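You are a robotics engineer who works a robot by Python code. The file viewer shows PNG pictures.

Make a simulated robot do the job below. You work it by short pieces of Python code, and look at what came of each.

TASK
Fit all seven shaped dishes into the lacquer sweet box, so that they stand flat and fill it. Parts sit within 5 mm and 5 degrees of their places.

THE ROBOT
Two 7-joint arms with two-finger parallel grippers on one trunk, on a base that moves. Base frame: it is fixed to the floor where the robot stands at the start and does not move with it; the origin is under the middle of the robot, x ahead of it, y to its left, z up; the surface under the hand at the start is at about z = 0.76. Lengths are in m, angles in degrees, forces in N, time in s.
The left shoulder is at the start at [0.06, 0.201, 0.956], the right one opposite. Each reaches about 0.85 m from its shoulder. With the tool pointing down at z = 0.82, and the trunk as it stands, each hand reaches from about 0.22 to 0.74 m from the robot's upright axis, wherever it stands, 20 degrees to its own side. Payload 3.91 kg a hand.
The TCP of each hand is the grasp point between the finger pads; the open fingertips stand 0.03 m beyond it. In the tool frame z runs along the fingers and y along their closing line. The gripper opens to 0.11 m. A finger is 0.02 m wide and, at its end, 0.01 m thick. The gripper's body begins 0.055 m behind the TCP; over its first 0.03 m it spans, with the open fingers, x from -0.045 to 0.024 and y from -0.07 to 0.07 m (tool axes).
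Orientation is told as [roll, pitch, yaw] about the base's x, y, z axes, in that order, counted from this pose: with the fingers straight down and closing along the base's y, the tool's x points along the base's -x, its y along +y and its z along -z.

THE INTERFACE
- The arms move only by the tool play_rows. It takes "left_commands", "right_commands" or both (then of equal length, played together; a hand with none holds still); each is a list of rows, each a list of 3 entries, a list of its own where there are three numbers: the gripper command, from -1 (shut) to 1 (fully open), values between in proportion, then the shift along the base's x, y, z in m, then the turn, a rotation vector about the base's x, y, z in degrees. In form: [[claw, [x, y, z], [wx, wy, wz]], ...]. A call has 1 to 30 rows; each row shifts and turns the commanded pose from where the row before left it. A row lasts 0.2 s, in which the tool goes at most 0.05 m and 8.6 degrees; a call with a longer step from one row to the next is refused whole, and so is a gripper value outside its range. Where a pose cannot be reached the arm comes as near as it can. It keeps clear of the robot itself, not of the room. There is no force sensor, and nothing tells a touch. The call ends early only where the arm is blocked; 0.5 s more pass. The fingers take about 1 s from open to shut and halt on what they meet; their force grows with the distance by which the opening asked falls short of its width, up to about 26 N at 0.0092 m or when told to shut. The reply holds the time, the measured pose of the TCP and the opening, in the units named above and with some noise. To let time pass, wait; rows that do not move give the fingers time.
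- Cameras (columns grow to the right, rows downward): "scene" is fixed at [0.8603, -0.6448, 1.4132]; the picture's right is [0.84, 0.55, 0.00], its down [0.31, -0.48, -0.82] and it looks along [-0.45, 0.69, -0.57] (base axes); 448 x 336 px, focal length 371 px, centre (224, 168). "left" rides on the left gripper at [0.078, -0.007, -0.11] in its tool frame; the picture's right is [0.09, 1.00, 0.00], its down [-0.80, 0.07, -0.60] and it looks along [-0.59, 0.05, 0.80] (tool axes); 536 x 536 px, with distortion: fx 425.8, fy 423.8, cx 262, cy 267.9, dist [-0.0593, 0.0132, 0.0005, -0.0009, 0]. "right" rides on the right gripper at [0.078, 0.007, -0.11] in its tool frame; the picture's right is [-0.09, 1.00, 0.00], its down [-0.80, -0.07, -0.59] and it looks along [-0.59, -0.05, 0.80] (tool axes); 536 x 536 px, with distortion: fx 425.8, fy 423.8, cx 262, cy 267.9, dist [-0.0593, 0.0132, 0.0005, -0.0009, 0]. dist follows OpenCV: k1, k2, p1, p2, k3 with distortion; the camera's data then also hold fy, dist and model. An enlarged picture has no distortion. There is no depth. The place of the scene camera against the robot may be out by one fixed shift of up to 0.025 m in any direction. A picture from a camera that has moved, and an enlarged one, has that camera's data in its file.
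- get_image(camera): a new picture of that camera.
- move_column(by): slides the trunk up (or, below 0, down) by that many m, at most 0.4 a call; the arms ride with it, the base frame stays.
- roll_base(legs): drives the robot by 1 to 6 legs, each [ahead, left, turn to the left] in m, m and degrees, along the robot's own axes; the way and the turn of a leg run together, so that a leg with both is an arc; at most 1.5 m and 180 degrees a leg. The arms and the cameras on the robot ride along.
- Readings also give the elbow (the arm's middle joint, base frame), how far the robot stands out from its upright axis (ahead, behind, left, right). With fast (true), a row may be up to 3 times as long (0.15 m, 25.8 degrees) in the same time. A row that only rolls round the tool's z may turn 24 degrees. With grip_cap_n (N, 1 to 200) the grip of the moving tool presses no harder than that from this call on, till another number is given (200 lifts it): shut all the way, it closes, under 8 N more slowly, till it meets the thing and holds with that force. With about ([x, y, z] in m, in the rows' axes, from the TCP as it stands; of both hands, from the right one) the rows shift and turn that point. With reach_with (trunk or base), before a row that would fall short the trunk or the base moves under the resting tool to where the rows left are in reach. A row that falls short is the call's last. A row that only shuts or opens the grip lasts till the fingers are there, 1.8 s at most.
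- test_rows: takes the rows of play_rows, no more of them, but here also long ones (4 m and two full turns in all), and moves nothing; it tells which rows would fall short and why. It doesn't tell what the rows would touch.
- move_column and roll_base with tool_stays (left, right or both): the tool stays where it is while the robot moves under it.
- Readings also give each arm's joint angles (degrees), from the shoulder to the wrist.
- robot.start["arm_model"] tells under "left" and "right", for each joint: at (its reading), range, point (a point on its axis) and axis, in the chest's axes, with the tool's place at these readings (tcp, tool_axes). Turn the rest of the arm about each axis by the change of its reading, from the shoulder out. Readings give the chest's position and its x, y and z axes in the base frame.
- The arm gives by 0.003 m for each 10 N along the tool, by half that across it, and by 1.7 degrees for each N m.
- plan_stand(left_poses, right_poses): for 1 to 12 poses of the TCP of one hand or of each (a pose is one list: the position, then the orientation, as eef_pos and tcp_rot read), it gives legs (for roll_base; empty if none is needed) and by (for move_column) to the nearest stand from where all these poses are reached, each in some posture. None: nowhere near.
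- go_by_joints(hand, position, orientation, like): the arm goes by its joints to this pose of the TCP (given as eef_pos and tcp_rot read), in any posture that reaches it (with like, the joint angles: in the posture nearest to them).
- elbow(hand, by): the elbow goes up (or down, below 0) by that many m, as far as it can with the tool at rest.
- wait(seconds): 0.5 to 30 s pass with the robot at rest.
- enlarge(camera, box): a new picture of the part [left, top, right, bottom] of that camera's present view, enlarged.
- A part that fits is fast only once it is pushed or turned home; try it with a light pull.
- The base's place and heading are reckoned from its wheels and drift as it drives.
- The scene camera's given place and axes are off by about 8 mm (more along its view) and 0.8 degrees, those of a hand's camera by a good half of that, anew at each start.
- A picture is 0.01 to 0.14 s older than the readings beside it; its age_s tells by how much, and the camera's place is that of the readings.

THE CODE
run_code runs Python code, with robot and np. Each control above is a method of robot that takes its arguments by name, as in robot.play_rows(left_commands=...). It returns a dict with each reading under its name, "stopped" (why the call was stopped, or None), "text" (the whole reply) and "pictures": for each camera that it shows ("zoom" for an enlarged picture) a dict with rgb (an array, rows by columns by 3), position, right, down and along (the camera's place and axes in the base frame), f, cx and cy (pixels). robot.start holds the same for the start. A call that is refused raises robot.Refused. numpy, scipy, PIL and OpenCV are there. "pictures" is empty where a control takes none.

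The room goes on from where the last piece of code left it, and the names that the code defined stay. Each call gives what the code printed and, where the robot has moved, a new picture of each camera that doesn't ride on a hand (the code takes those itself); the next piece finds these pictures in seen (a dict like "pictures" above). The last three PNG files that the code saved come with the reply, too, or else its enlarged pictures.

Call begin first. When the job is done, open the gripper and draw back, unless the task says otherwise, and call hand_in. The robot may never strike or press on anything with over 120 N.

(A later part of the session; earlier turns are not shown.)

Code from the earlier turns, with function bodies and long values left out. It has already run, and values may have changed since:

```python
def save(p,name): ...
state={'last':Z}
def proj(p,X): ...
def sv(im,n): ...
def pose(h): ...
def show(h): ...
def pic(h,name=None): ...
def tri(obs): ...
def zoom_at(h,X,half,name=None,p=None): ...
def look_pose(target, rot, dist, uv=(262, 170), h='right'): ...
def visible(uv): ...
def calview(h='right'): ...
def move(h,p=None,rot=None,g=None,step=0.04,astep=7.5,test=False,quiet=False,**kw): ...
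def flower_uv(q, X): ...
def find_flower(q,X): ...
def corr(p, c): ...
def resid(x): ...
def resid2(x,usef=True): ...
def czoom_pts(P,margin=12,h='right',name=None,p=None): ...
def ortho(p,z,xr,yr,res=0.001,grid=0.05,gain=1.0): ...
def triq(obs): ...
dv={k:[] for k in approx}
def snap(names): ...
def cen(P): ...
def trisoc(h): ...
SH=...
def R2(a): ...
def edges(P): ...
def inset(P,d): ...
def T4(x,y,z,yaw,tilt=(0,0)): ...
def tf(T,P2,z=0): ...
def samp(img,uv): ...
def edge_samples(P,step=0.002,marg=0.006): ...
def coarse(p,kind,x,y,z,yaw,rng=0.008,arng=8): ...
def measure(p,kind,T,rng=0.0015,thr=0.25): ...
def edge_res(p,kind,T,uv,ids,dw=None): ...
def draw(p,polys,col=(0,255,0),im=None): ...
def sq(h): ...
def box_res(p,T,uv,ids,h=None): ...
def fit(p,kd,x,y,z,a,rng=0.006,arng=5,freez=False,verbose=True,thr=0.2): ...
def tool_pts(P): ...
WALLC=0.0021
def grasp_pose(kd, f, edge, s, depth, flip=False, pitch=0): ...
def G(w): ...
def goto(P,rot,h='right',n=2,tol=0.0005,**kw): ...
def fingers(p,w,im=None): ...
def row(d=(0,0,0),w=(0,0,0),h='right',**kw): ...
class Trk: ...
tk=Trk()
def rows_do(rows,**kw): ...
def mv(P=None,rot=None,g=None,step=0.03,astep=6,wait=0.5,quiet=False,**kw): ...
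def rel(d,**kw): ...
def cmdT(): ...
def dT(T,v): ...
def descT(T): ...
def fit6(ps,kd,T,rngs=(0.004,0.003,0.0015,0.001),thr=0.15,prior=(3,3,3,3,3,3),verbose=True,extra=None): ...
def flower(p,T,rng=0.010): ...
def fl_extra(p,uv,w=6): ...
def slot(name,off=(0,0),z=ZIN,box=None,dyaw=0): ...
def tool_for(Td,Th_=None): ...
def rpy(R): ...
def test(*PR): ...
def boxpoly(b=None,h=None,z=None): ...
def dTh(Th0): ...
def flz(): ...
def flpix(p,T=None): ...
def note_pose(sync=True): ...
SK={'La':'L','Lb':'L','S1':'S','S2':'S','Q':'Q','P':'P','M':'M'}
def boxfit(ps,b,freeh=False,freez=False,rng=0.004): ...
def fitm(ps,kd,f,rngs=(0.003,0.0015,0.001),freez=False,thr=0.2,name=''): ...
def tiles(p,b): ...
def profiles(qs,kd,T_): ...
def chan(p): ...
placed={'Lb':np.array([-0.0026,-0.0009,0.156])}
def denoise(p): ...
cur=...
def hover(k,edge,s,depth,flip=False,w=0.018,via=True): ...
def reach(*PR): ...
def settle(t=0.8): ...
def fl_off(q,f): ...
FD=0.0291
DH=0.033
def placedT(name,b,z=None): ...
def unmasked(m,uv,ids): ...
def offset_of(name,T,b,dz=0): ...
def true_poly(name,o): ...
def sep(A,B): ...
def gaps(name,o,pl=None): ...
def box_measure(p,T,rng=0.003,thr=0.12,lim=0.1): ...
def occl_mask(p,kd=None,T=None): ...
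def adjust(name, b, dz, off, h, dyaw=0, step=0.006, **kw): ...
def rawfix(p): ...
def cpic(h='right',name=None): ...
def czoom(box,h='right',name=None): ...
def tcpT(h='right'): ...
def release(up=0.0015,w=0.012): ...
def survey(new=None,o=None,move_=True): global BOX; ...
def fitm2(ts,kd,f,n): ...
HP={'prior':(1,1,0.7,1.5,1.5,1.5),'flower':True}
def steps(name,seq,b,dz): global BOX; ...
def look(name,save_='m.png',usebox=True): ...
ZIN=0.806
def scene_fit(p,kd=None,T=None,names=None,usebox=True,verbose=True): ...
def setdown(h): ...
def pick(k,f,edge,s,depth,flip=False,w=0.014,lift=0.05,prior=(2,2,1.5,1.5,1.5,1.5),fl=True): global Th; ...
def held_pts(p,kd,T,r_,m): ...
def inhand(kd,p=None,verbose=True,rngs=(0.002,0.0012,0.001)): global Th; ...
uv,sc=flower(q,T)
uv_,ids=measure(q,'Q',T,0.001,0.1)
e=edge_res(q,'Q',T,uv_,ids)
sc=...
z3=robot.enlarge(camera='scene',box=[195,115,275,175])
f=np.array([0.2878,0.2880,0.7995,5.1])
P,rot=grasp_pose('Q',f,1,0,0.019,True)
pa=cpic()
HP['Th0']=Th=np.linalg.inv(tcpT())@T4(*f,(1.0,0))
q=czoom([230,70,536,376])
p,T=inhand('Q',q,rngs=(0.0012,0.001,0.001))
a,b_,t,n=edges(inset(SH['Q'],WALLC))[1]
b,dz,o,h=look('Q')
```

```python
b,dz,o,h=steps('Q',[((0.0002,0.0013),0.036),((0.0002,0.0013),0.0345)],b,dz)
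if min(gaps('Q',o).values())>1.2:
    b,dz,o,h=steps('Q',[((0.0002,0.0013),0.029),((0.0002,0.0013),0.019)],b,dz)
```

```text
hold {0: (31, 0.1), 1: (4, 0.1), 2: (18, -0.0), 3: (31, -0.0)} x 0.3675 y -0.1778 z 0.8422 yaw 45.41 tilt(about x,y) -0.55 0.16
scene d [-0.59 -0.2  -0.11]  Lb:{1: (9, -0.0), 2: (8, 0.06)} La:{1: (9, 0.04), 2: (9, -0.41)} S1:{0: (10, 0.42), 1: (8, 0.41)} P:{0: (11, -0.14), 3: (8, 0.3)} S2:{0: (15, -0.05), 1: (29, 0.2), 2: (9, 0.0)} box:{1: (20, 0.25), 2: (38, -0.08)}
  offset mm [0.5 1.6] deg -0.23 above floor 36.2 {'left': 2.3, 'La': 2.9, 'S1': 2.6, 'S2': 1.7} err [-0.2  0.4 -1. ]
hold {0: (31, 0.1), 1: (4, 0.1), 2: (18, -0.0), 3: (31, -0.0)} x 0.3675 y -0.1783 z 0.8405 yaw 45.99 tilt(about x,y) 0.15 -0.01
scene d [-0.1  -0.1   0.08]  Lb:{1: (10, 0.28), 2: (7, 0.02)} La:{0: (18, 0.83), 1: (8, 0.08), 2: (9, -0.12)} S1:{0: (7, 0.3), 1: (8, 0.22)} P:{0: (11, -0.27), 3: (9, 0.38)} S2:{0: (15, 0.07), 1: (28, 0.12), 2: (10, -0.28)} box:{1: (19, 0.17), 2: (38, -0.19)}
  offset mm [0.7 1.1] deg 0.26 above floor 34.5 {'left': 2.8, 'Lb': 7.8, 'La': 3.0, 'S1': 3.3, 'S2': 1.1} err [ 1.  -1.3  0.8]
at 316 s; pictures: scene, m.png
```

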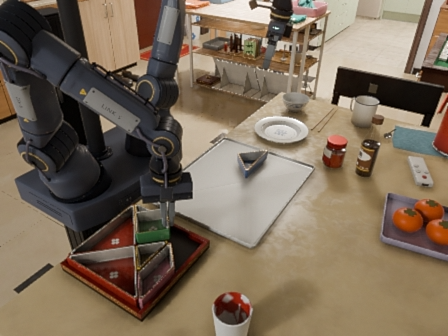

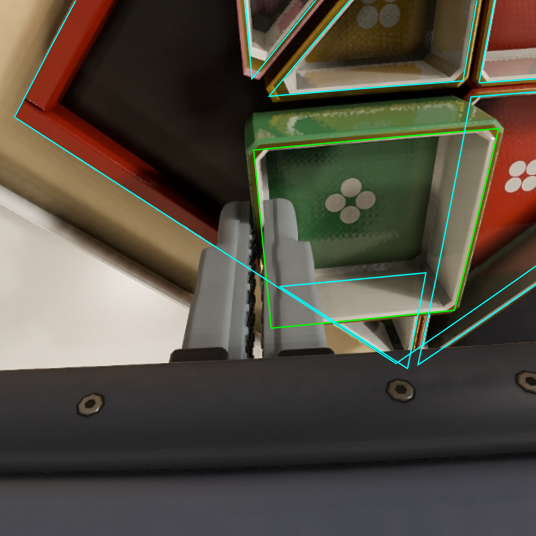

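```python
b,dz,o,h=steps('Q',[((0.0,0.0016),0.0335),((0.0,0.0016),0.028),((0.0,0.0016),0.019),((0.0,0.0016),0.011),((-0.0002,0.0014),0.004)],b,dz)
```

```text
hold {0: (31, 0.1), 1: (4, 0.1), 2: (18, -0.0), 3: (31, -0.0)} x 0.3668 y -0.1778 z 0.8394 yaw 45.42 tilt(about x,y) 0.19 -0.06
scene d [ 0.01 -0.39 -0.1 ]  Lb:{1: (9, 0.42), 2: (7, -0.02)} La:{0: (24, 0.58), 1: (8, 0.12), 2: (8, -0.04)} S1:{0: (10, 0.2), 1: (9, 0.09)} P:{0: (10, -0.22), 3: (8, 0.32)} S2:{0: (14, 0.02), 1: (28, 0.08), 2: (9, -0.32)} box:{1: (19, 0.12), 2: (38, -0.2)}
  offset mm [-0.1  2.1] deg -0.21 above floor 33.4 {'left': 1.8, 'La': 2.8, 'S1': 1.9, 'S2': 2.5} err [ 0.9 -0.9  0.1]
hold {0: (31, 0.1), 1: (4, 0.1), 2: (18, -0.0), 3: (31, -0.0)} x 0.3667 y -0.1781 z 0.8339 yaw 45.33 tilt(about x,y) 0.29 -0.06
scene d [-0.34  0.22 -0.07]  Lb:{1: (9, 0.5), 2: (5, 0.1)} La:{0: (18, 0.39), 1: (7, 0.1), 2: (8, 0.01)} S1:{0: (4, 0.15), 1: (8, 0.04)} P:{0: (11, -0.21), 3: (9, 0.3)} S2:{0: (15, 0.01), 1: (23, 0.19), 2: (9, -0.4)} box:{1: (19, 0.01), 2: (38, -0.2)}
  offset mm [0.1 1.6] deg -0.22 above floor 27.9 {'left': 2.3, 'La': 2.6, 'S1': 2.4, 'S2': 1.9} err [-0.5 -0.2  0.1]
hold {0: (31, 0.1), 1: (4, 0.1), 2: (18, -0.0), 3: (31, -0.0)} x 0.3669 y -0.1782 z 0.8254 yaw 45.89 tilt(about x,y) -0.46 0.11
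scene d [ 0.07 -0.24  0.12]  Lb:{1: (10, 0.17)} La:{2: (8, -0.01)} S1:{1: (8, 0.11)} P:{0: (11, -0.03), 3: (9, 0.27)} S2:{0: (15, -0.17), 2: (10, -0.17)} box:{1: (19, 0.04), 2: (38, -0.08)}
  offset mm [0.3 1.7] deg 0.22 above floor 19.4 {'left': 2.2, 'La': 3.1, 'S1': 2.7, 'S2': 1.8} err [0.7 0.6 0.9]
hold {0: (31, 0.1), 1: (4, 0.1), 2: (18, -0.0), 3: (31, -0.0)} x 0.3668 y -0.1783 z 0.8169 yaw 45.94 tilt(about x,y) 0.33 -0.07
scene d [ 1.21  0.86 -0.07]  Lb:{1: (8, 0.6)} La:{2: (7, 0.1)} S1:{1: (8, 0.0)} P:{0: (12, -0.01), 3: (9, 0.3)} S2:{0: (16, -0.19), 2: (10, -0.6)} box:{1: (13, -0.39), 2: (38, -0.21)}
  offset mm [-1.1  0.7] deg 0.33 above floor 10.9 {'left': 3.2, 'Lb': 7.4, 'La': 1.5, 'S1': 2.3, 'S2': 2.1} err [0.1 0.2 1. ]
hold {0: (31, 0.1), 1: (4, 0.1), 2: (18, 0.1), 3: (31, -0.0)} x 0.3676 y -0.1777 z 0.8103 yaw 45.45 tilt(about x,y) -0.31 0.04
scene d [ 0.02 -0.34  0.22]  La:{2: (17, -0.01)} S1:{1: (5, 0.1)} P:{0: (12, 0.01), 3: (9, 0.19)} S2:{0: (15, -0.21), 2: (10, 0.06)} box:{1: (11, 0.39), 2: (37, -0.0)}
  offset mm [-0.1  1.7] deg -0.39 above floor 4.3 {'left': 2.2, 'La': 2.4, 'S1': 2.0, 'S2': 2.1} err [-0.4 -0.8  1.3]
at 322 s; pictures: scene, m.png
```

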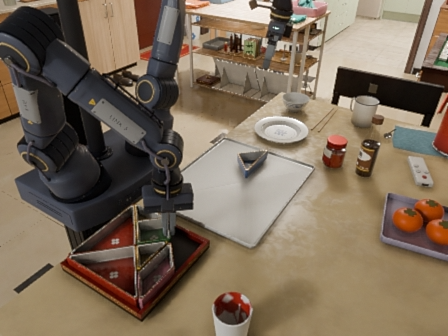

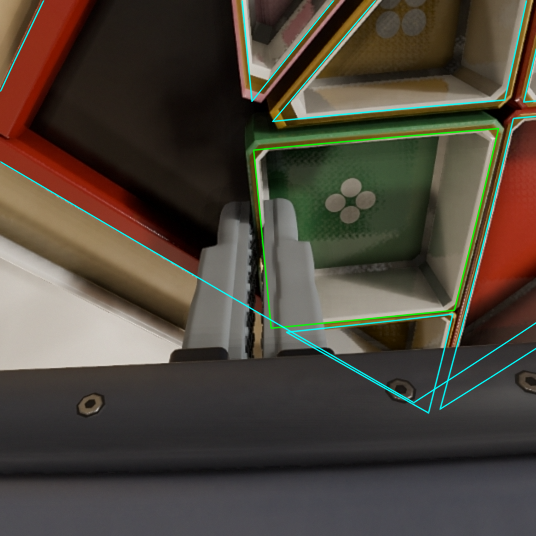

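```python
b,dz,o,h=steps('Q',[((-0.0016,0.0),0.002)],b,dz)
def setdown(h):
    tk.free=False
    rel([0,0,-h],step=0.001,quiet=True); zs=[state['last']['right_eef_pos'][2]]
    for i in range(2):
        rel([0,0,-0.001],step=0.001,quiet=True); zs.append(state['last']['right_eef_pos'][2])
    print('setdown',zs,'cmd',tk.p[2].round(4))
setdown(h); b,dz,o,h=look('Q','z.png'); release(0.0012,w=0.010); p,ts=survey('Q',o)
```

```text
hold {0: (31, 0.1), 1: (4, 0.1), 2: (18, 0.1), 3: (31, -0.0)} x 0.3661 y -0.1794 z 0.8079 yaw 45.87 tilt(about x,y) -0.07 -0.31
scene d [-0.54 -0.39 -0.24]  La:{2: (12, -0.1)} S1:{2: (17, -0.29)} P:{0: (12, -0.11), 3: (9, 0.31)} S2:{0: (15, -0.09), 2: (10, -0.21)} box:{1: (9, 0.11), 2: (37, -0.1)}
  offset mm [-1.3  0.4] deg 0.28 above floor 1.9 {'left': 3.5, 'Lb': 7.0, 'La': 1.1, 'S1': 2.5, 'S2': 1.9} err [-0.5  0.1 -0.1]
setdown [0.8172, 0.8172, 0.8172] cmd 0.8157
hold {0: (31, 0.1), 1: (4, 0.2), 2: (18, 0.45), 3: (31, 0.2)} x 0.3645 y -0.1789 z 0.8057 yaw 46.01 tilt(about x,y) -0.14 0.02
scene d [-1.12 -0.23  0.  ]  La:{2: (44, 0.05)} S1:{2: (13, -0.08)} P:{0: (12, -0.02), 3: (9, 0.31)} S2:{0: (15, -0.18), 2: (7, -0.41)} box:{1: (6, -0.24), 2: (36, -0.15)}
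  offset mm [-1.8  1.1] deg 0.42 above floor -0.3 {'left': 2.8, 'Lb': 7.8, 'La': 1.3, 'S1': 1.5, 'S2': 2.8} err [-1.6  0.6  1.5]
box [0.3664, -0.2335, 0.7059, 0.7865, 0.1205] [116 113 106 117] [0.12, 0.15, 0.1, 0.17]
box [0.3664, -0.2335, 0.7305, 0.7869, 0.1205] [116 113 106 117] [-0.01, 0.05, -0.04, 0.02]
Lb L x 0.3651 y -0.3082 z 0.8049 yaw 91.07 n [104  74  69] res [0.0, 0.0, 0.0]
La L x 0.2921 y -0.2352 z 0.8054 yaw 1.14 n [104  71  68] res [-0.01, -0.01, 0.0]
S1 S x 0.3073 y -0.1414 z 0.8062 yaw 270.96 n [42 29 29] res [-0.0, 0.0, 0.0]
P P x 0.4508 y -0.2622 z 0.8049 yaw 0.50 n [49 29 45 29] res [0.01, 0.01, 0.0, 0.0]
S2 S x 0.4018 y -0.2346 z 0.8033 yaw 180.66 n [45 31 35] res [-0.0, -0.0, -0.0]
Q Q x 0.3642 y -0.1779 z 0.8062 yaw 45.74 n [37 38 31 31] res [0.0, 0.01, 0.0, -0.0]
Lb [-2.2 -1.4] 0.34 {'near': 4.2, 'right': -0.4, 'La': 0.2, 'P': 2.0, 'S2': 1.2, 'Q': 7.3}
La [-0.9 -0.7] 0.41 {'near': -0.1, 'right': 5.3, 'left': 7.2, 'Lb': 0.2, 'S1': 1.1, 'S2': 5.0, 'Q': 1.0}
S1 [-2.9  1.2] 0.23 {'near': 3.3, 'left': 0.2, 'La': 1.1, 'Q': 2.1}
P [ 1.6 -2.2] -0.23 {'far': -0.1, 'right': 3.9, 'Lb': 2.0, 'S2': 3.6}
S2 [-1.3 -1.5] -0.07 {'Lb': 1.2, 'La': 5.0, 'P': 3.6, 'Q': 2.4}
Q [-1.5  0.6] 0.01 {'left': 3.3, 'Lb': 7.3, 'La': 1.0, 'S1': 2.1, 'S2': 2.4}
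at 339 s; pictures: scene, z.png, m.png, t.png
```

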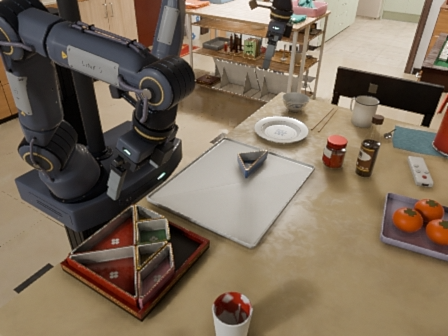

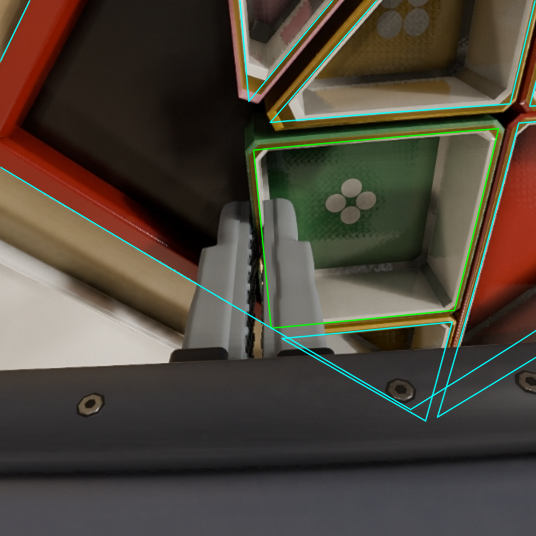

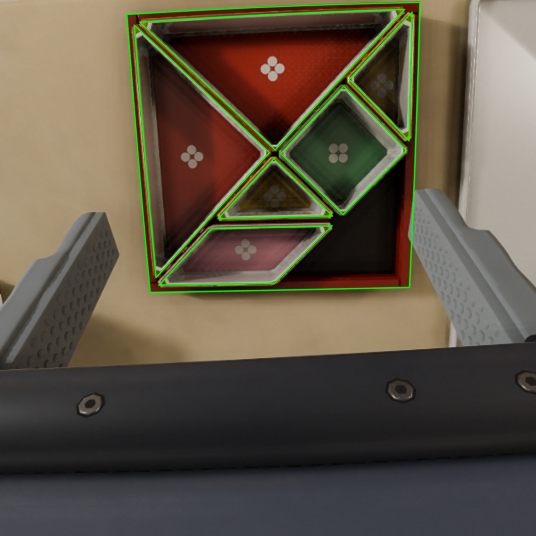

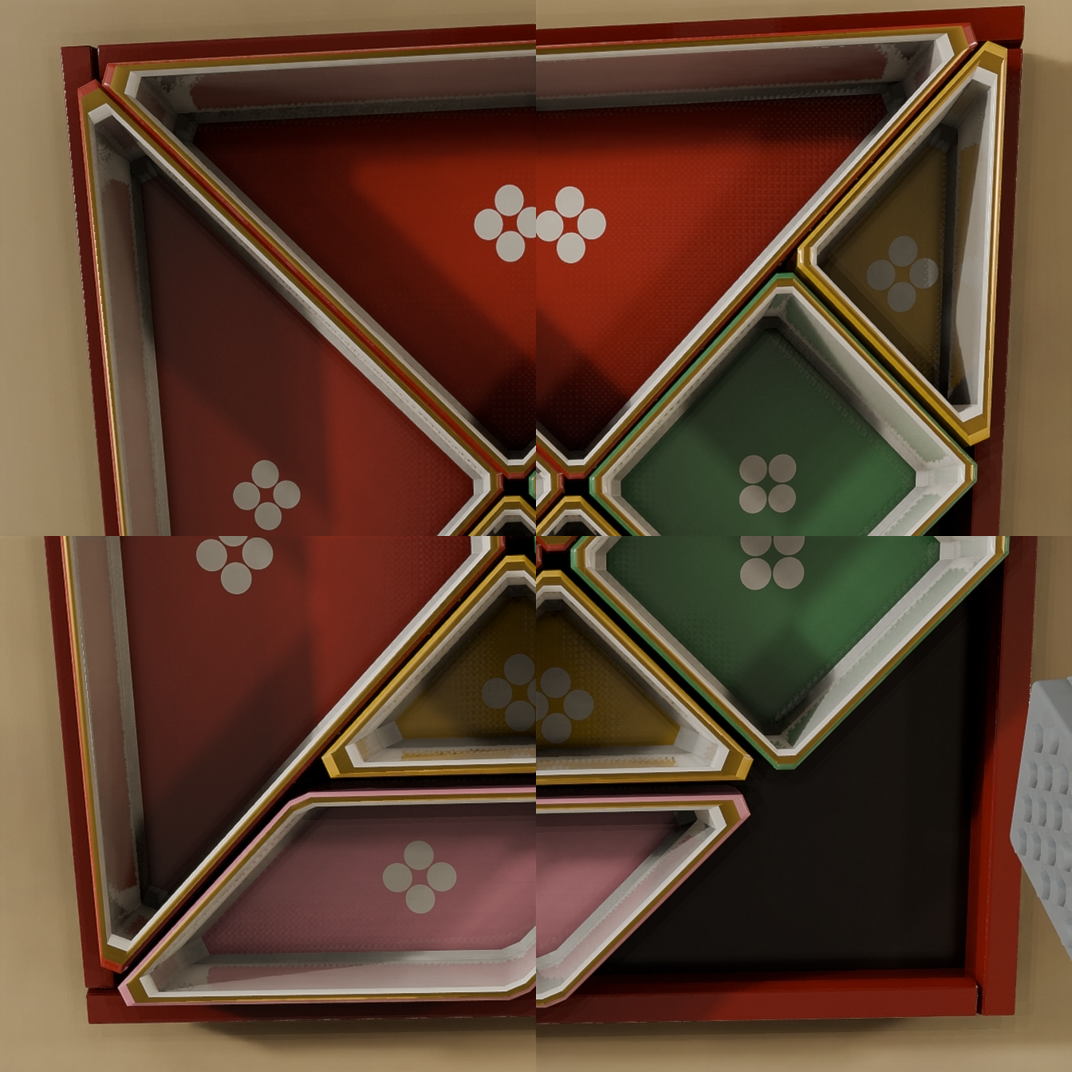

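```python
print(gaps('M',[0,0,0]),gaps('M',[-0.0003,-0.0003,0]),gaps('M',[0.002,0.002,0]))
P,rot=grasp_pose('M',cur['blue'],2,0,0.0145); print(P,rot)
ok=reach((P+[0,0,0.12],rot),(P,rot),(P+[0,0,0.07],rot),([0.44,-0.127,0.88],[0,0,0]),([0.44,-0.127,0.82],[0,0,0]))
if ok: f=hover('blue',2,0,0.0145)
```

```text
{'far': 1.6, 'left': 1.6, 'P': 1.0, 'S2': 7.4, 'Q': 1.4} {'far': 1.9, 'left': 1.9, 'P': 0.6, 'S2': 7.0, 'Q': 1.0} {'far': -0.4, 'left': -0.4, 'P': 3.8, 'Q': 4.2}
[0.37317971 0.22103983 0.8135    ] [0, 0, np.float64(135.75)]
every row is in reach
grasp [0.3732 0.221  0.8135] [  0.    0.  135.8]
at [0.3738, 0.2205, 0.8389] [0.2, -0.1, 135.3] w 0.0181 err mm [ 0.6 -0.5 -1.1] [-0.1  0.2 -0.4] j [-45.0, 64.1, 15.9, 70.2, -28.3, 66.9, -65.3]
M x 0.3963 y 0.2470 z 0.7980 yaw 180.73 n [65 15 43] res [0.02, 0.35, 0.02]
shift [-0.98  1.24  0.   -0.02]
at 346 s; pictures: scene, m.png
```

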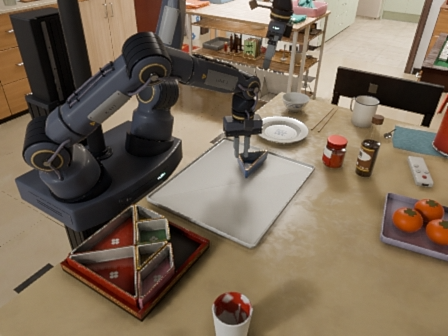

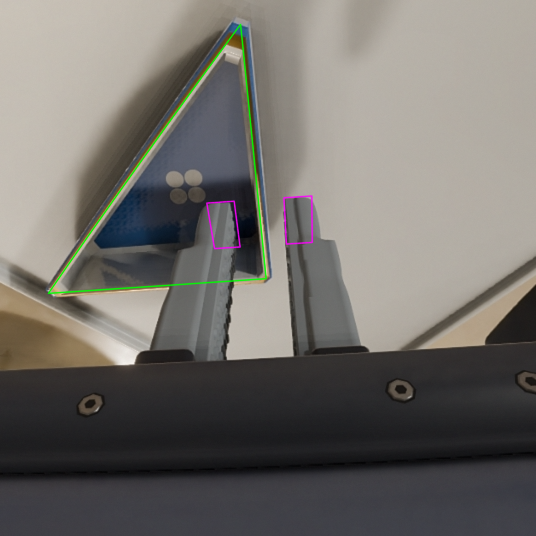

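```python
T=pick('blue',f,2,0,0.0145,prior=(2,2,1.5,3,3,1))
rel([0.0,-0.01,0.03],quiet=True,wait=0)
mv(*tool_for(slot('M',(0.002,0.002),0.878)),step=0.025,astep=6)
q=czoom([0,20,340,360]); p,T=inhand('M',q,rngs=(0.0012,0.001,0.001))
mv(*tool_for(slot('M',(0.002,0.002),ZIN+DH+0.006)),step=0.012)
q=czoom([0,20,340,360]); p,T=inhand('M',q,rngs=(0.0012,0.001,0.001))
a,b_,t,n=edges(inset(SH['M'],WALLC))[2]; print('  wall in tool',((tf(Th,np.array([a,b_])))*1000).round(1).tolist())
b,dz,o,h=look('M','l.png'); sv(draw(q,[tf(T,inset(SH['M'],0.0026))]),'z.png')
```

```text
at [0.3716, 0.2229, 0.8122] [-0.2, 0.0, 136.0] w 0.014 err mm [-0.6  0.6 -1.3] [ 0.1 -0.1  0.3] j [-44.9, 66.2, 15.2, 71.6, -29.3, 63.2, -64.8]
M x 0.3973 y 0.2467 z 0.7980 yaw 180.50 n [65 16 28] res [0.02, 0.59, 0.06]
fl 0.89 M x 0.3974 y 0.2464 z 0.7988 yaw -179.46 tilt(about x,y) 0.34 0.01 {0: (65, 0.01), 1: (24, -0.05), 2: (28, -0.02)} v [ 0.1 -0.3  0.8  0.3  0.   0. ]
at [0.3715, 0.2229, 0.8122] [0.0, 0.1, 135.7] w 0.0029 err mm [-0.6  0.5 -1.1] [-0.1 -0.1 -0.1] j [-44.9, 66.4, 15.2, 71.4, -29.3, 63.3, -64.6]
fl 0.88 M x 0.3979 y 0.2470 z 0.7980 yaw -179.43 tilt(about x,y) 1.88 0.79 {0: (65, -0.01), 1: (28, -0.0), 2: (29, -0.01)} v [ 0.5  0.6 -0.6  1.7  0.7  0.2]
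at [0.3717, 0.2227, 0.8618] [0.0, 0.1, 135.7] w 0.0029 err mm [-0.3  0.3 -1.4] [-0.1 -0.  -0.1] j [-45.7, 62.5, 16.5, 69.0, -27.7, 69.7, -65.7]
fl 0.77 M x 0.3985 y 0.2477 z 0.8466 yaw -179.30 tilt(about x,y) 0.23 0.37 {0: (63, -0.0), 1: (19, -0.04), 2: (29, 0.01)} v [ 1.1  1.3 -1.9 -0.1  0.3  0.3]
at [0.4416, -0.121, 0.8929] [-0.1, 0.7, 0.9] w 0.0029 err mm [-0.1 -0.4 -1.5] [0.1 0.2 0.1] j [-33.7, 29.0, -20.8, 100.5, -11.0, 58.5, 20.3]
fl 0.95 M x 0.4407 y -0.1567 z 0.8798 yaw 45.93 tilt(about x,y) 3.07 1.07 {0: (65, -0.01), 1: (29, -0.0), 2: (29, 0.0)} v [ 0.1 -1.2  0.1  3.3  0.7  0.4]
at [0.4412, -0.1214, 0.8592] [-3.2, 0.0, 0.6] w 0.0029 err mm [-0.4 -0.9  1.7] [ 0.1  0.3 -0.1] j [-34.6, 33.3, -22.0, 103.1, -13.4, 52.7, 23.7]
fl 0.96 M x 0.4405 y -0.1572 z 0.8455 yaw 45.68 tilt(about x,y) -0.01 0.60 {0: (65, 0.0), 1: (28, 0.0), 2: (29, -0.0)} v [ 0.  -1.   0.3  3.4  1.   0.5]
  wall in tool [[-33.1, -1.3, 12.7], [69.7, -1.6, 11.7]]
hold {0: (65, 0.3), 1: (28, -0.2), 2: (20, -0.0)} x 0.4405 y -0.1572 z 0.8455 yaw 45.68 tilt(about x,y) -0.01 0.60
scene d [ 1.08 -2.27 -0.02]  P:{0: (19, 0.0), 2: (6, -0.16), 3: (30, -0.1)} S2:{0: (17, -0.1), 1: (16, 0.01)} Q:{0: (21, 0.19), 1: (29, 0.11)} box:{2: (37, 0.11)}
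  offset mm [0.7 4.3] deg -0.03 above floor 39.5 {'far': 0.9, 'left': -2.7, 'P': 4.5, 'Q': 4.9} err [-0.4 -0.9  1.7]
at 361 s; pictures: scene, m.png, l.png, z.png
```

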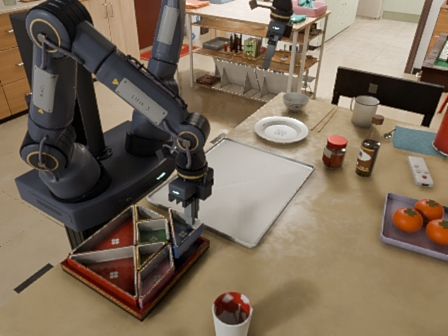

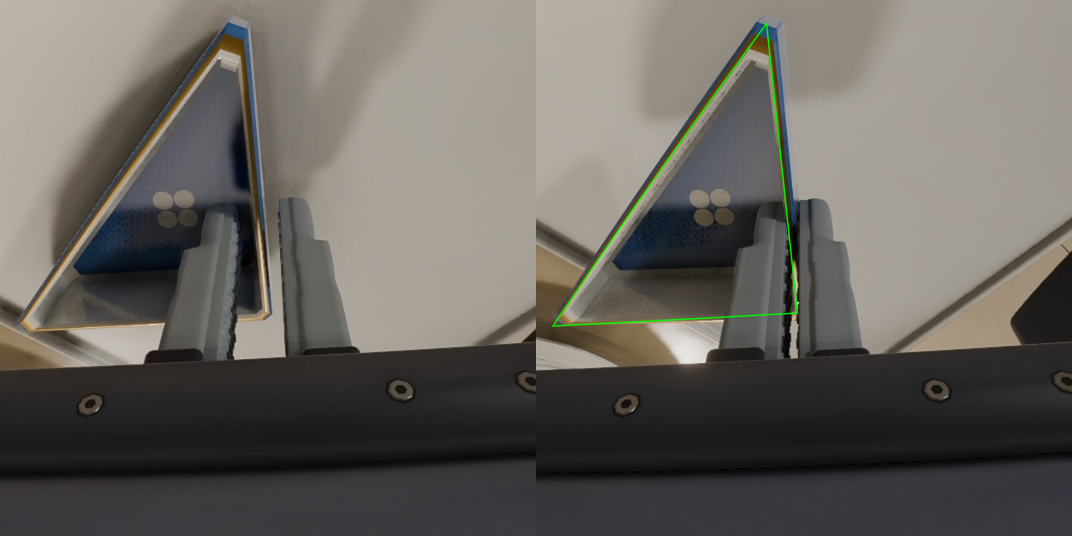

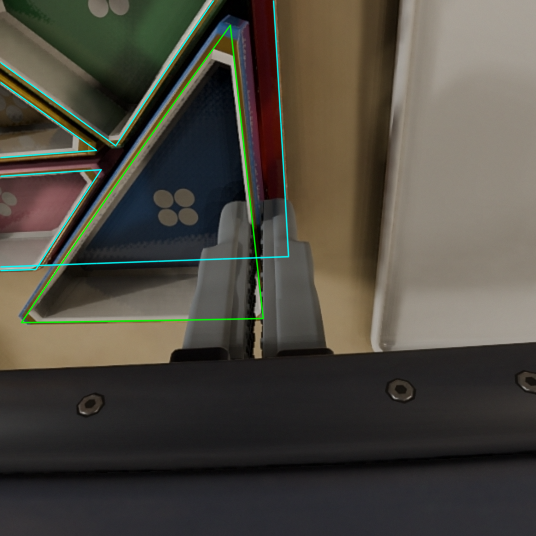

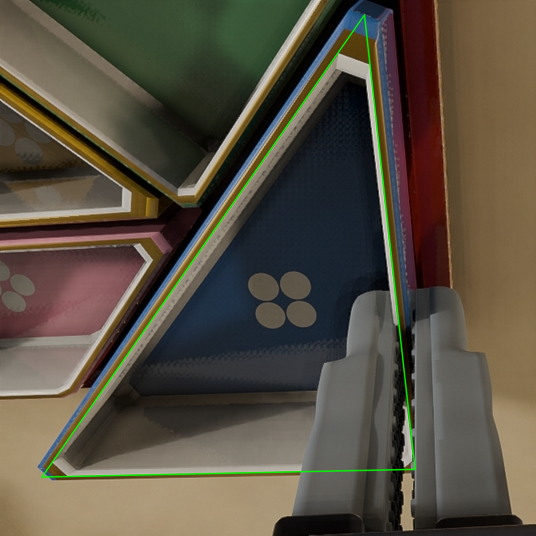

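```python
b,dz,o,h=steps('M',[((0.002,0.002),0.036),((0.002,0.002),0.027),((0.0012,0.0012),0.019),((0.0,0.0),0.0165),((0.0,0.0),0.0155)],b,dz)
q=czoom([0,0,340,340]); sv(q['rgb'],'z.png')
```

```text
hold {0: (65, 0.4), 1: (28, -0.3), 2: (20, 0.2)} x 0.4419 y -0.1596 z 0.8422 yaw 45.73 tilt(about x,y) -0.17 0.10
scene d [-0.74  0.95 -0.15]  P:{0: (19, 0.01), 2: (6, -0.31), 3: (29, -0.0)} S2:{0: (17, -0.01), 1: (16, 0.11)} Q:{0: (21, 0.09), 1: (28, 0.1)} box:{2: (37, 0.0)}
  offset mm [2.6 1.2] deg 0.16 above floor 36.2 {'far': -1.1, 'left': 0.3, 'P': 3.7, 'Q': 3.8} err [ 0.2 -0.2  0.9]
hold {0: (65, 0.3), 1: (28, -0.2), 2: (20, 0.1)} x 0.4413 y -0.1587 z 0.8332 yaw 45.73 tilt(about x,y) -0.17 0.10
scene d [ 0.74 -0.88  0.09]  P:{0: (15, -0.1), 3: (30, -0.19)} S2:{0: (14, -0.0), 1: (13, -0.09)} Q:{0: (18, 0.19), 1: (29, 0.0)} box:{2: (35, 0.21)}
  offset mm [1.3 2.8] deg 0.08 above floor 27.2 {'far': 0.2, 'left': -1.2, 'P': 3.9, 'Q': 4.2} err [-1.1  0.5  0.9]
hold {0: (65, 0.3), 1: (28, -0.2), 2: (20, -0.0)} x 0.4412 y -0.1603 z 0.8248 yaw 45.66 tilt(about x,y) 0.26 -0.35
scene d [ 0.25 -0.09  0.03]  P:{0: (13, -0.02), 3: (30, -0.18)} S2:{0: (12, -0.03), 1: (11, -0.1)} Q:{0: (16, 0.2), 1: (30, 0.02)} box:{2: (33, 0.21)}
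  offset mm [1.1 1.3] deg -0.02 above floor 18.8 {'far': 0.5, 'left': 0.3, 'P': 2.7, 'Q': 3.1} err [-0. -0. -0.]
hold {0: (65, 0.3), 1: (28, -0.2), 2: (20, -0.0)} x 0.4400 y -0.1616 z 0.8225 yaw 45.68 tilt(about x,y) -0.04 0.12
scene d [-0.3   0.5   0.07]  P:{0: (14, 0.0), 3: (4, -0.2)} S2:{0: (13, -0.1), 1: (12, 0.0)} Q:{0: (16, 0.2), 1: (30, 0.0)} box:{2: (33, 0.0)}
  offset mm [ 0.2 -0.6] deg -0.07 above floor 16.5 {'far': 1.3, 'left': 2.1, 'P': 0.7, 'S2': 7.2, 'Q': 1.2} err [-1.   0.1 -0.1]
hold {0: (65, 0.3), 1: (28, -0.2), 2: (20, -0.0)} x 0.4396 y -0.1611 z 0.8214 yaw 45.62 tilt(about x,y) -0.04 0.05
scene d [ 0.1  -0.46 -0.11]  P:{0: (13, -0.0), 3: (19, -0.2)} S2:{0: (12, -0.1), 1: (11, 0.0)} Q:{0: (16, 0.2), 1: (31, 0.0)} box:{2: (32, 0.2)}
  offset mm [-0.4  0.6] deg -0.02 above floor 15.4 {'far': 2.0, 'left': 1.0, 'P': 1.1, 'S2': 7.6, 'Q': 1.5} err [-0.4 -0.2 -0.7]
at 367 s; pictures: scene, m.png, z.png
```

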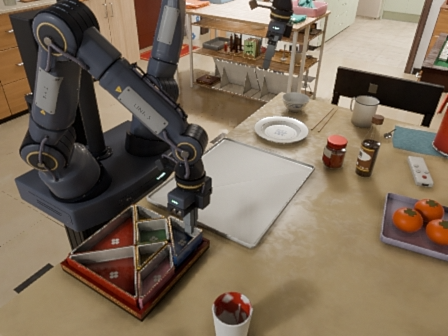

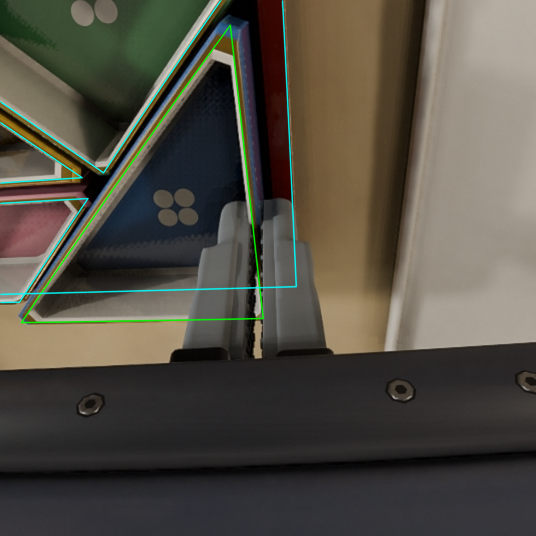

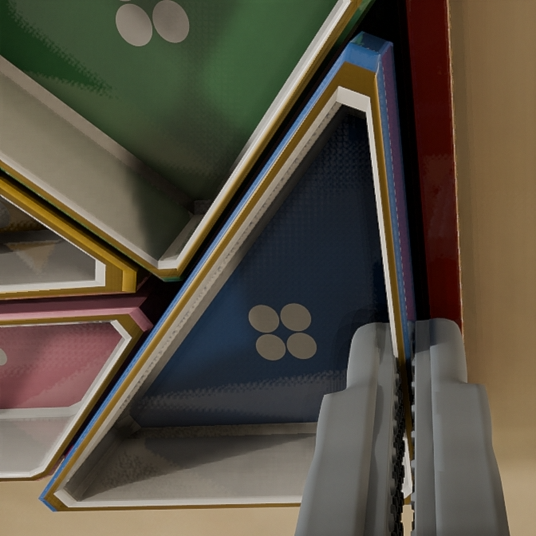

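```python
for d in ([0.0002,-0.0003,-0.004],[0,0,-0.004],[0,0,-0.005]):
    rel(d,step=0.002,quiet=True); b,dz,o,h=look('M'); BOX=list(b)
    if tk.log[-1][2]>0.003: print('held up'); break
```

```text
hold {0: (65, 0.3), 1: (28, -0.2), 2: (20, -0.0)} x 0.4399 y -0.1615 z 0.8175 yaw 45.73 tilt(about x,y) 0.05 0.08
scene d [-0.42  0.46  0.06]  P:{0: (12, -0.02), 3: (19, -0.07)} S2:{0: (11, -0.08), 1: (11, 0.1)} Q:{0: (15, 0.1), 1: (30, 0.1)} box:{2: (31, 0.02)}
  offset mm [ 0.3 -0.4] deg 0.03 above floor 11.5 {'far': 1.2, 'left': 2.0, 'P': 1.0, 'S2': 7.4, 'Q': 1.3} err [-0.2 -1.1  0.6]
hold {0: (65, 0.3), 1: (28, -0.2), 2: (20, -0.0)} x 0.4398 y -0.1614 z 0.8134 yaw 45.57 tilt(about x,y) 0.05 0.08
scene d [-0.18  0.15 -0.12]  P:{0: (11, -0.1), 3: (23, -0.2)} S2:{0: (10, -0.0), 1: (9, -0.1)} Q:{0: (14, 0.2), 1: (31, 0.01)} box:{2: (30, 0.21)}
  offset mm [ 0.3 -0.3] deg -0.02 above floor 7.4 {'far': 1.3, 'left': 1.9, 'P': 1.0, 'S2': 7.4, 'Q': 1.4} err [ 0.6  0.3 -0.6]
hold {0: (65, 0.3), 1: (28, -0.2), 2: (20, -0.0)} x 0.4399 y -0.1615 z 0.8085 yaw 45.68 tilt(about x,y) -0.04 0.09
scene d [ 0.04 -0.2   0.11]  P:{0: (10, -0.01), 3: (29, -0.09)} S2:{0: (8, -0.09), 1: (9, -0.01)} Q:{0: (12, 0.21), 1: (31, 0.01)} box:{2: (29, 0.1)}
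  offset mm [ 0.5 -0.3] deg -0.01 above floor 2.5 {'far': 1.1, 'left': 1.9, 'P': 1.1, 'S2': 7.5, 'Q': 1.5} err [-0.4 -0.1  0.7]
at 371 s; pictures: scene, m.png
```

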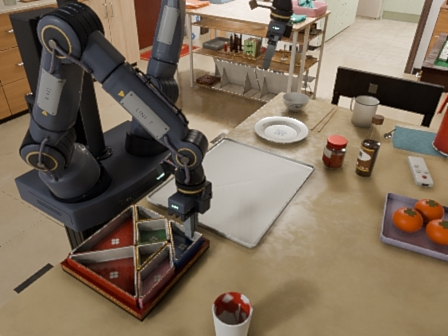

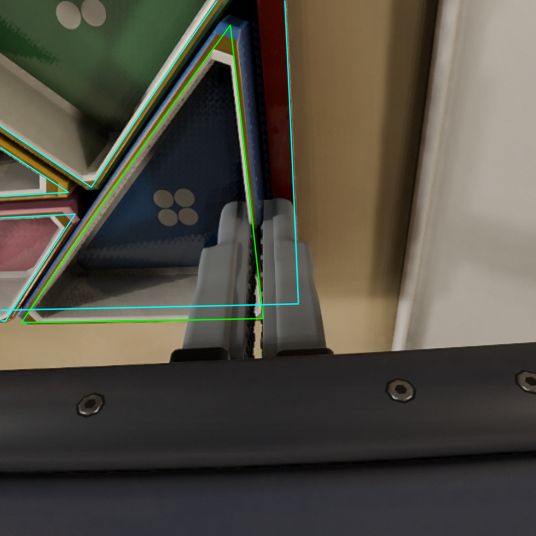

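```python
setdown(h); release(0.0012,w=0.011); p,ts=survey('M',o)
```

```text
setdown [0.8194, 0.8191, 0.819] cmd 0.8163
box [0.366, -0.2333, 0.7042, 0.7865, 0.1205] [118 113 113 112] [-0.0, 0.02, -0.06, -0.01]
box [0.366, -0.2333, 0.7034, 0.7864, 0.1205] [118 113 114 113] [-0.01, 0.04, -0.03, 0.04]
Lb L x 0.3647 y -0.3080 z 0.8046 yaw 91.06 n [106  77  71] res [0.0, 0.01, 0.0]
La L x 0.2918 y -0.2350 z 0.8051 yaw 1.12 n [106  73  68] res [-0.01, -0.0, 0.0]
S1 S x 0.3071 y -0.1412 z 0.8060 yaw 270.92 n [42 29 29] res [0.0, 0.0, -0.0]
P P x 0.4505 y -0.2621 z 0.8044 yaw 0.50 n [49 29 45 29] res [0.01, 0.01, 0.01, 0.01]
S2 S x 0.4014 y -0.2344 z 0.8030 yaw 180.68 n [45 32 37] res [0.0, -0.0, 0.0]
Q Q x 0.3639 y -0.1777 z 0.8057 yaw 45.72 n [39 40 31 31] res [-0.0, 0.01, 0.0, -0.01]
M M x 0.4390 y -0.1589 z 0.8047 yaw 45.55 n [68 44 47] res [0.0, 0.0, 0.0]
Lb [-2.2 -1.4] 0.36 {'near': 4.3, 'right': -0.4, 'La': 0.2, 'P': 2.0, 'S2': 1.2, 'Q': 7.4}
La [-0.9 -0.7] 0.41 {'near': -0.0, 'right': 5.3, 'left': 7.2, 'Lb': 0.2, 'S1': 1.1, 'S2': 5.0, 'Q': 1.0}
S1 [-2.8  1.1] 0.22 {'near': 3.4, 'left': 0.3, 'La': 1.1, 'Q': 2.1}
P [ 1.6 -2.3] -0.2 {'far': -0.1, 'right': 3.9, 'Lb': 2.0, 'S2': 3.7, 'M': 1.4}
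S2 [-1.3 -1.5] -0.02 {'Lb': 1.2, 'La': 5.0, 'P': 3.7, 'Q': 2.4, 'M': 7.9}
Q [-1.5  0.6] 0.02 {'left': 3.3, 'Lb': 7.4, 'La': 1.0, 'S1': 2.1, 'S2': 2.4, 'M': 1.9}
M [0.5 0.2] -0.15 {'far': 1.0, 'left': 1.3, 'P': 1.4, 'S2': 7.9, 'Q': 1.9}
at 382 s; pictures: scene, m.png, t.png
```

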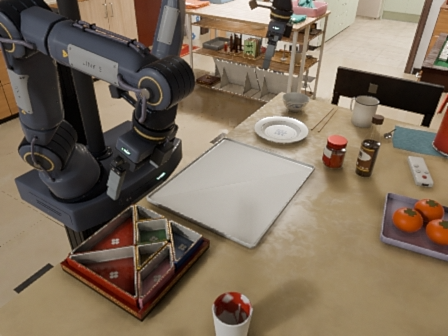

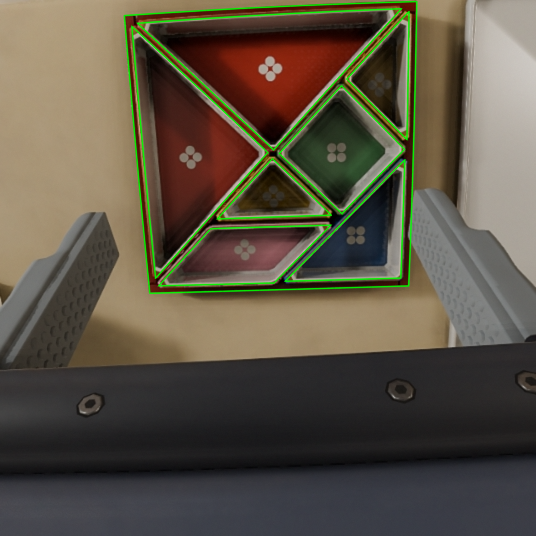

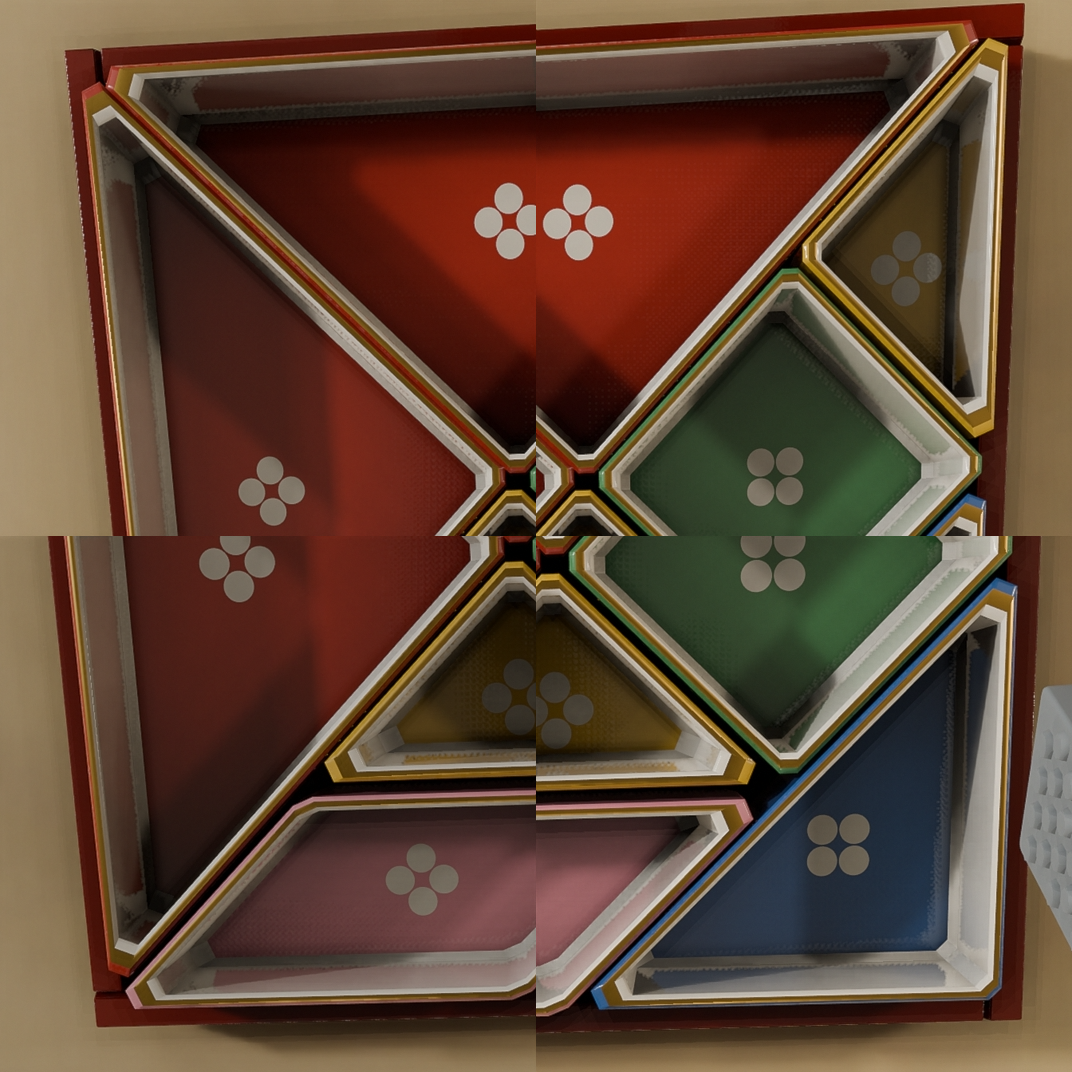

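```python
for n in placed:
    T=placedT(n,BOX,0.805); best=None
    for q in ts:
        c=proj(q,T[:3,3]-[0,0,FD])
        if (c>40).all() and (c<496).all():
            uv,sc=flower(q,T,0.004)
            if best is None or sc>best[0]: best=(sc,q,uv)
    print(n,end=' '); fit6(ts,SK[n],T,rngs=(0.001,0.0008),prior=(3,3,3,5,5,3),extra=fl_extra(best[1],best[2],1) if best else None)
mv([0.36,-0.33,1.08],[0,0,0],g=1.0)
settle(2.0)
z3=robot.enlarge(camera='scene',box=[50,192,220,319]); save(z3['pictures']['zoom'],'z3.png')
show('left'); show('right')
```

```text
Lb L x 0.3647 y -0.3080 z 0.8048 yaw 91.07 tilt(about x,y) 0.32 -0.07 n [106  77  71] mad 0.01
La L x 0.2918 y -0.2350 z 0.8051 yaw 1.04 tilt(about x,y) 0.39 -0.02 n [106  73  68] mad 0.00
S1 S x 0.3070 y -0.1412 z 0.8058 yaw -89.09 tilt(about x,y) 0.35 -0.06 n [42 29 29] mad 0.01
P P x 0.4505 y -0.2621 z 0.8046 yaw 0.58 tilt(about x,y) 0.45 0.23 n [49 30 45 29] mad 0.01
S2 S x 0.4014 y -0.2344 z 0.8032 yaw -179.28 tilt(about x,y) 0.72 1.11 n [45 32 37] mad 0.00
Q Q x 0.3639 y -0.1777 z 0.8055 yaw 45.74 tilt(about x,y) 0.42 0.01 n [39 40 31 31] mad 0.00
M M x 0.4389 y -0.1590 z 0.8049 yaw 45.53 tilt(about x,y) 0.01 -0.03 n [68 44 47] mad 0.00
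at [0.3619, -0.3296, 1.0807] [-0.2, 0.1, 0.1] w 0.1098 err mm [1.9 0.4 0.7] [-0.2  0.1  0.1] j [-26.0, -2.0, -26.4, 88.7, -21.2, 92.9, -1.6]
left [0.3511, 0.4183, 1.0793] [-0.2, 10.1, 19.5] w 0.1099 j [1.6, 5.5, -18.2, 75.8, -17.2, 102.0, -1.8] t 386.3
right [0.3619, -0.3296, 1.0807] [-0.2, 0.1, 0.1] w 0.1098 j [-26.0, -2.0, -26.4, 88.7, -21.2, 92.9, -1.6] t 386.3
at 386 s; pictures: scene, z3.png
```

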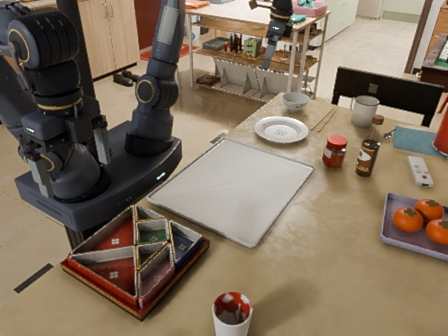

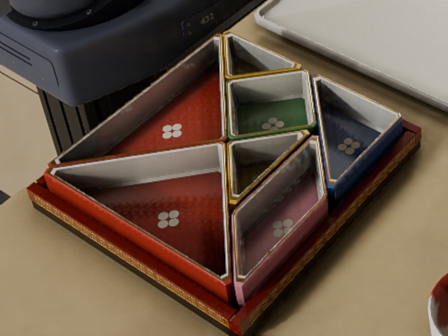

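Request:
hand_in()

```text
Handed in.
```

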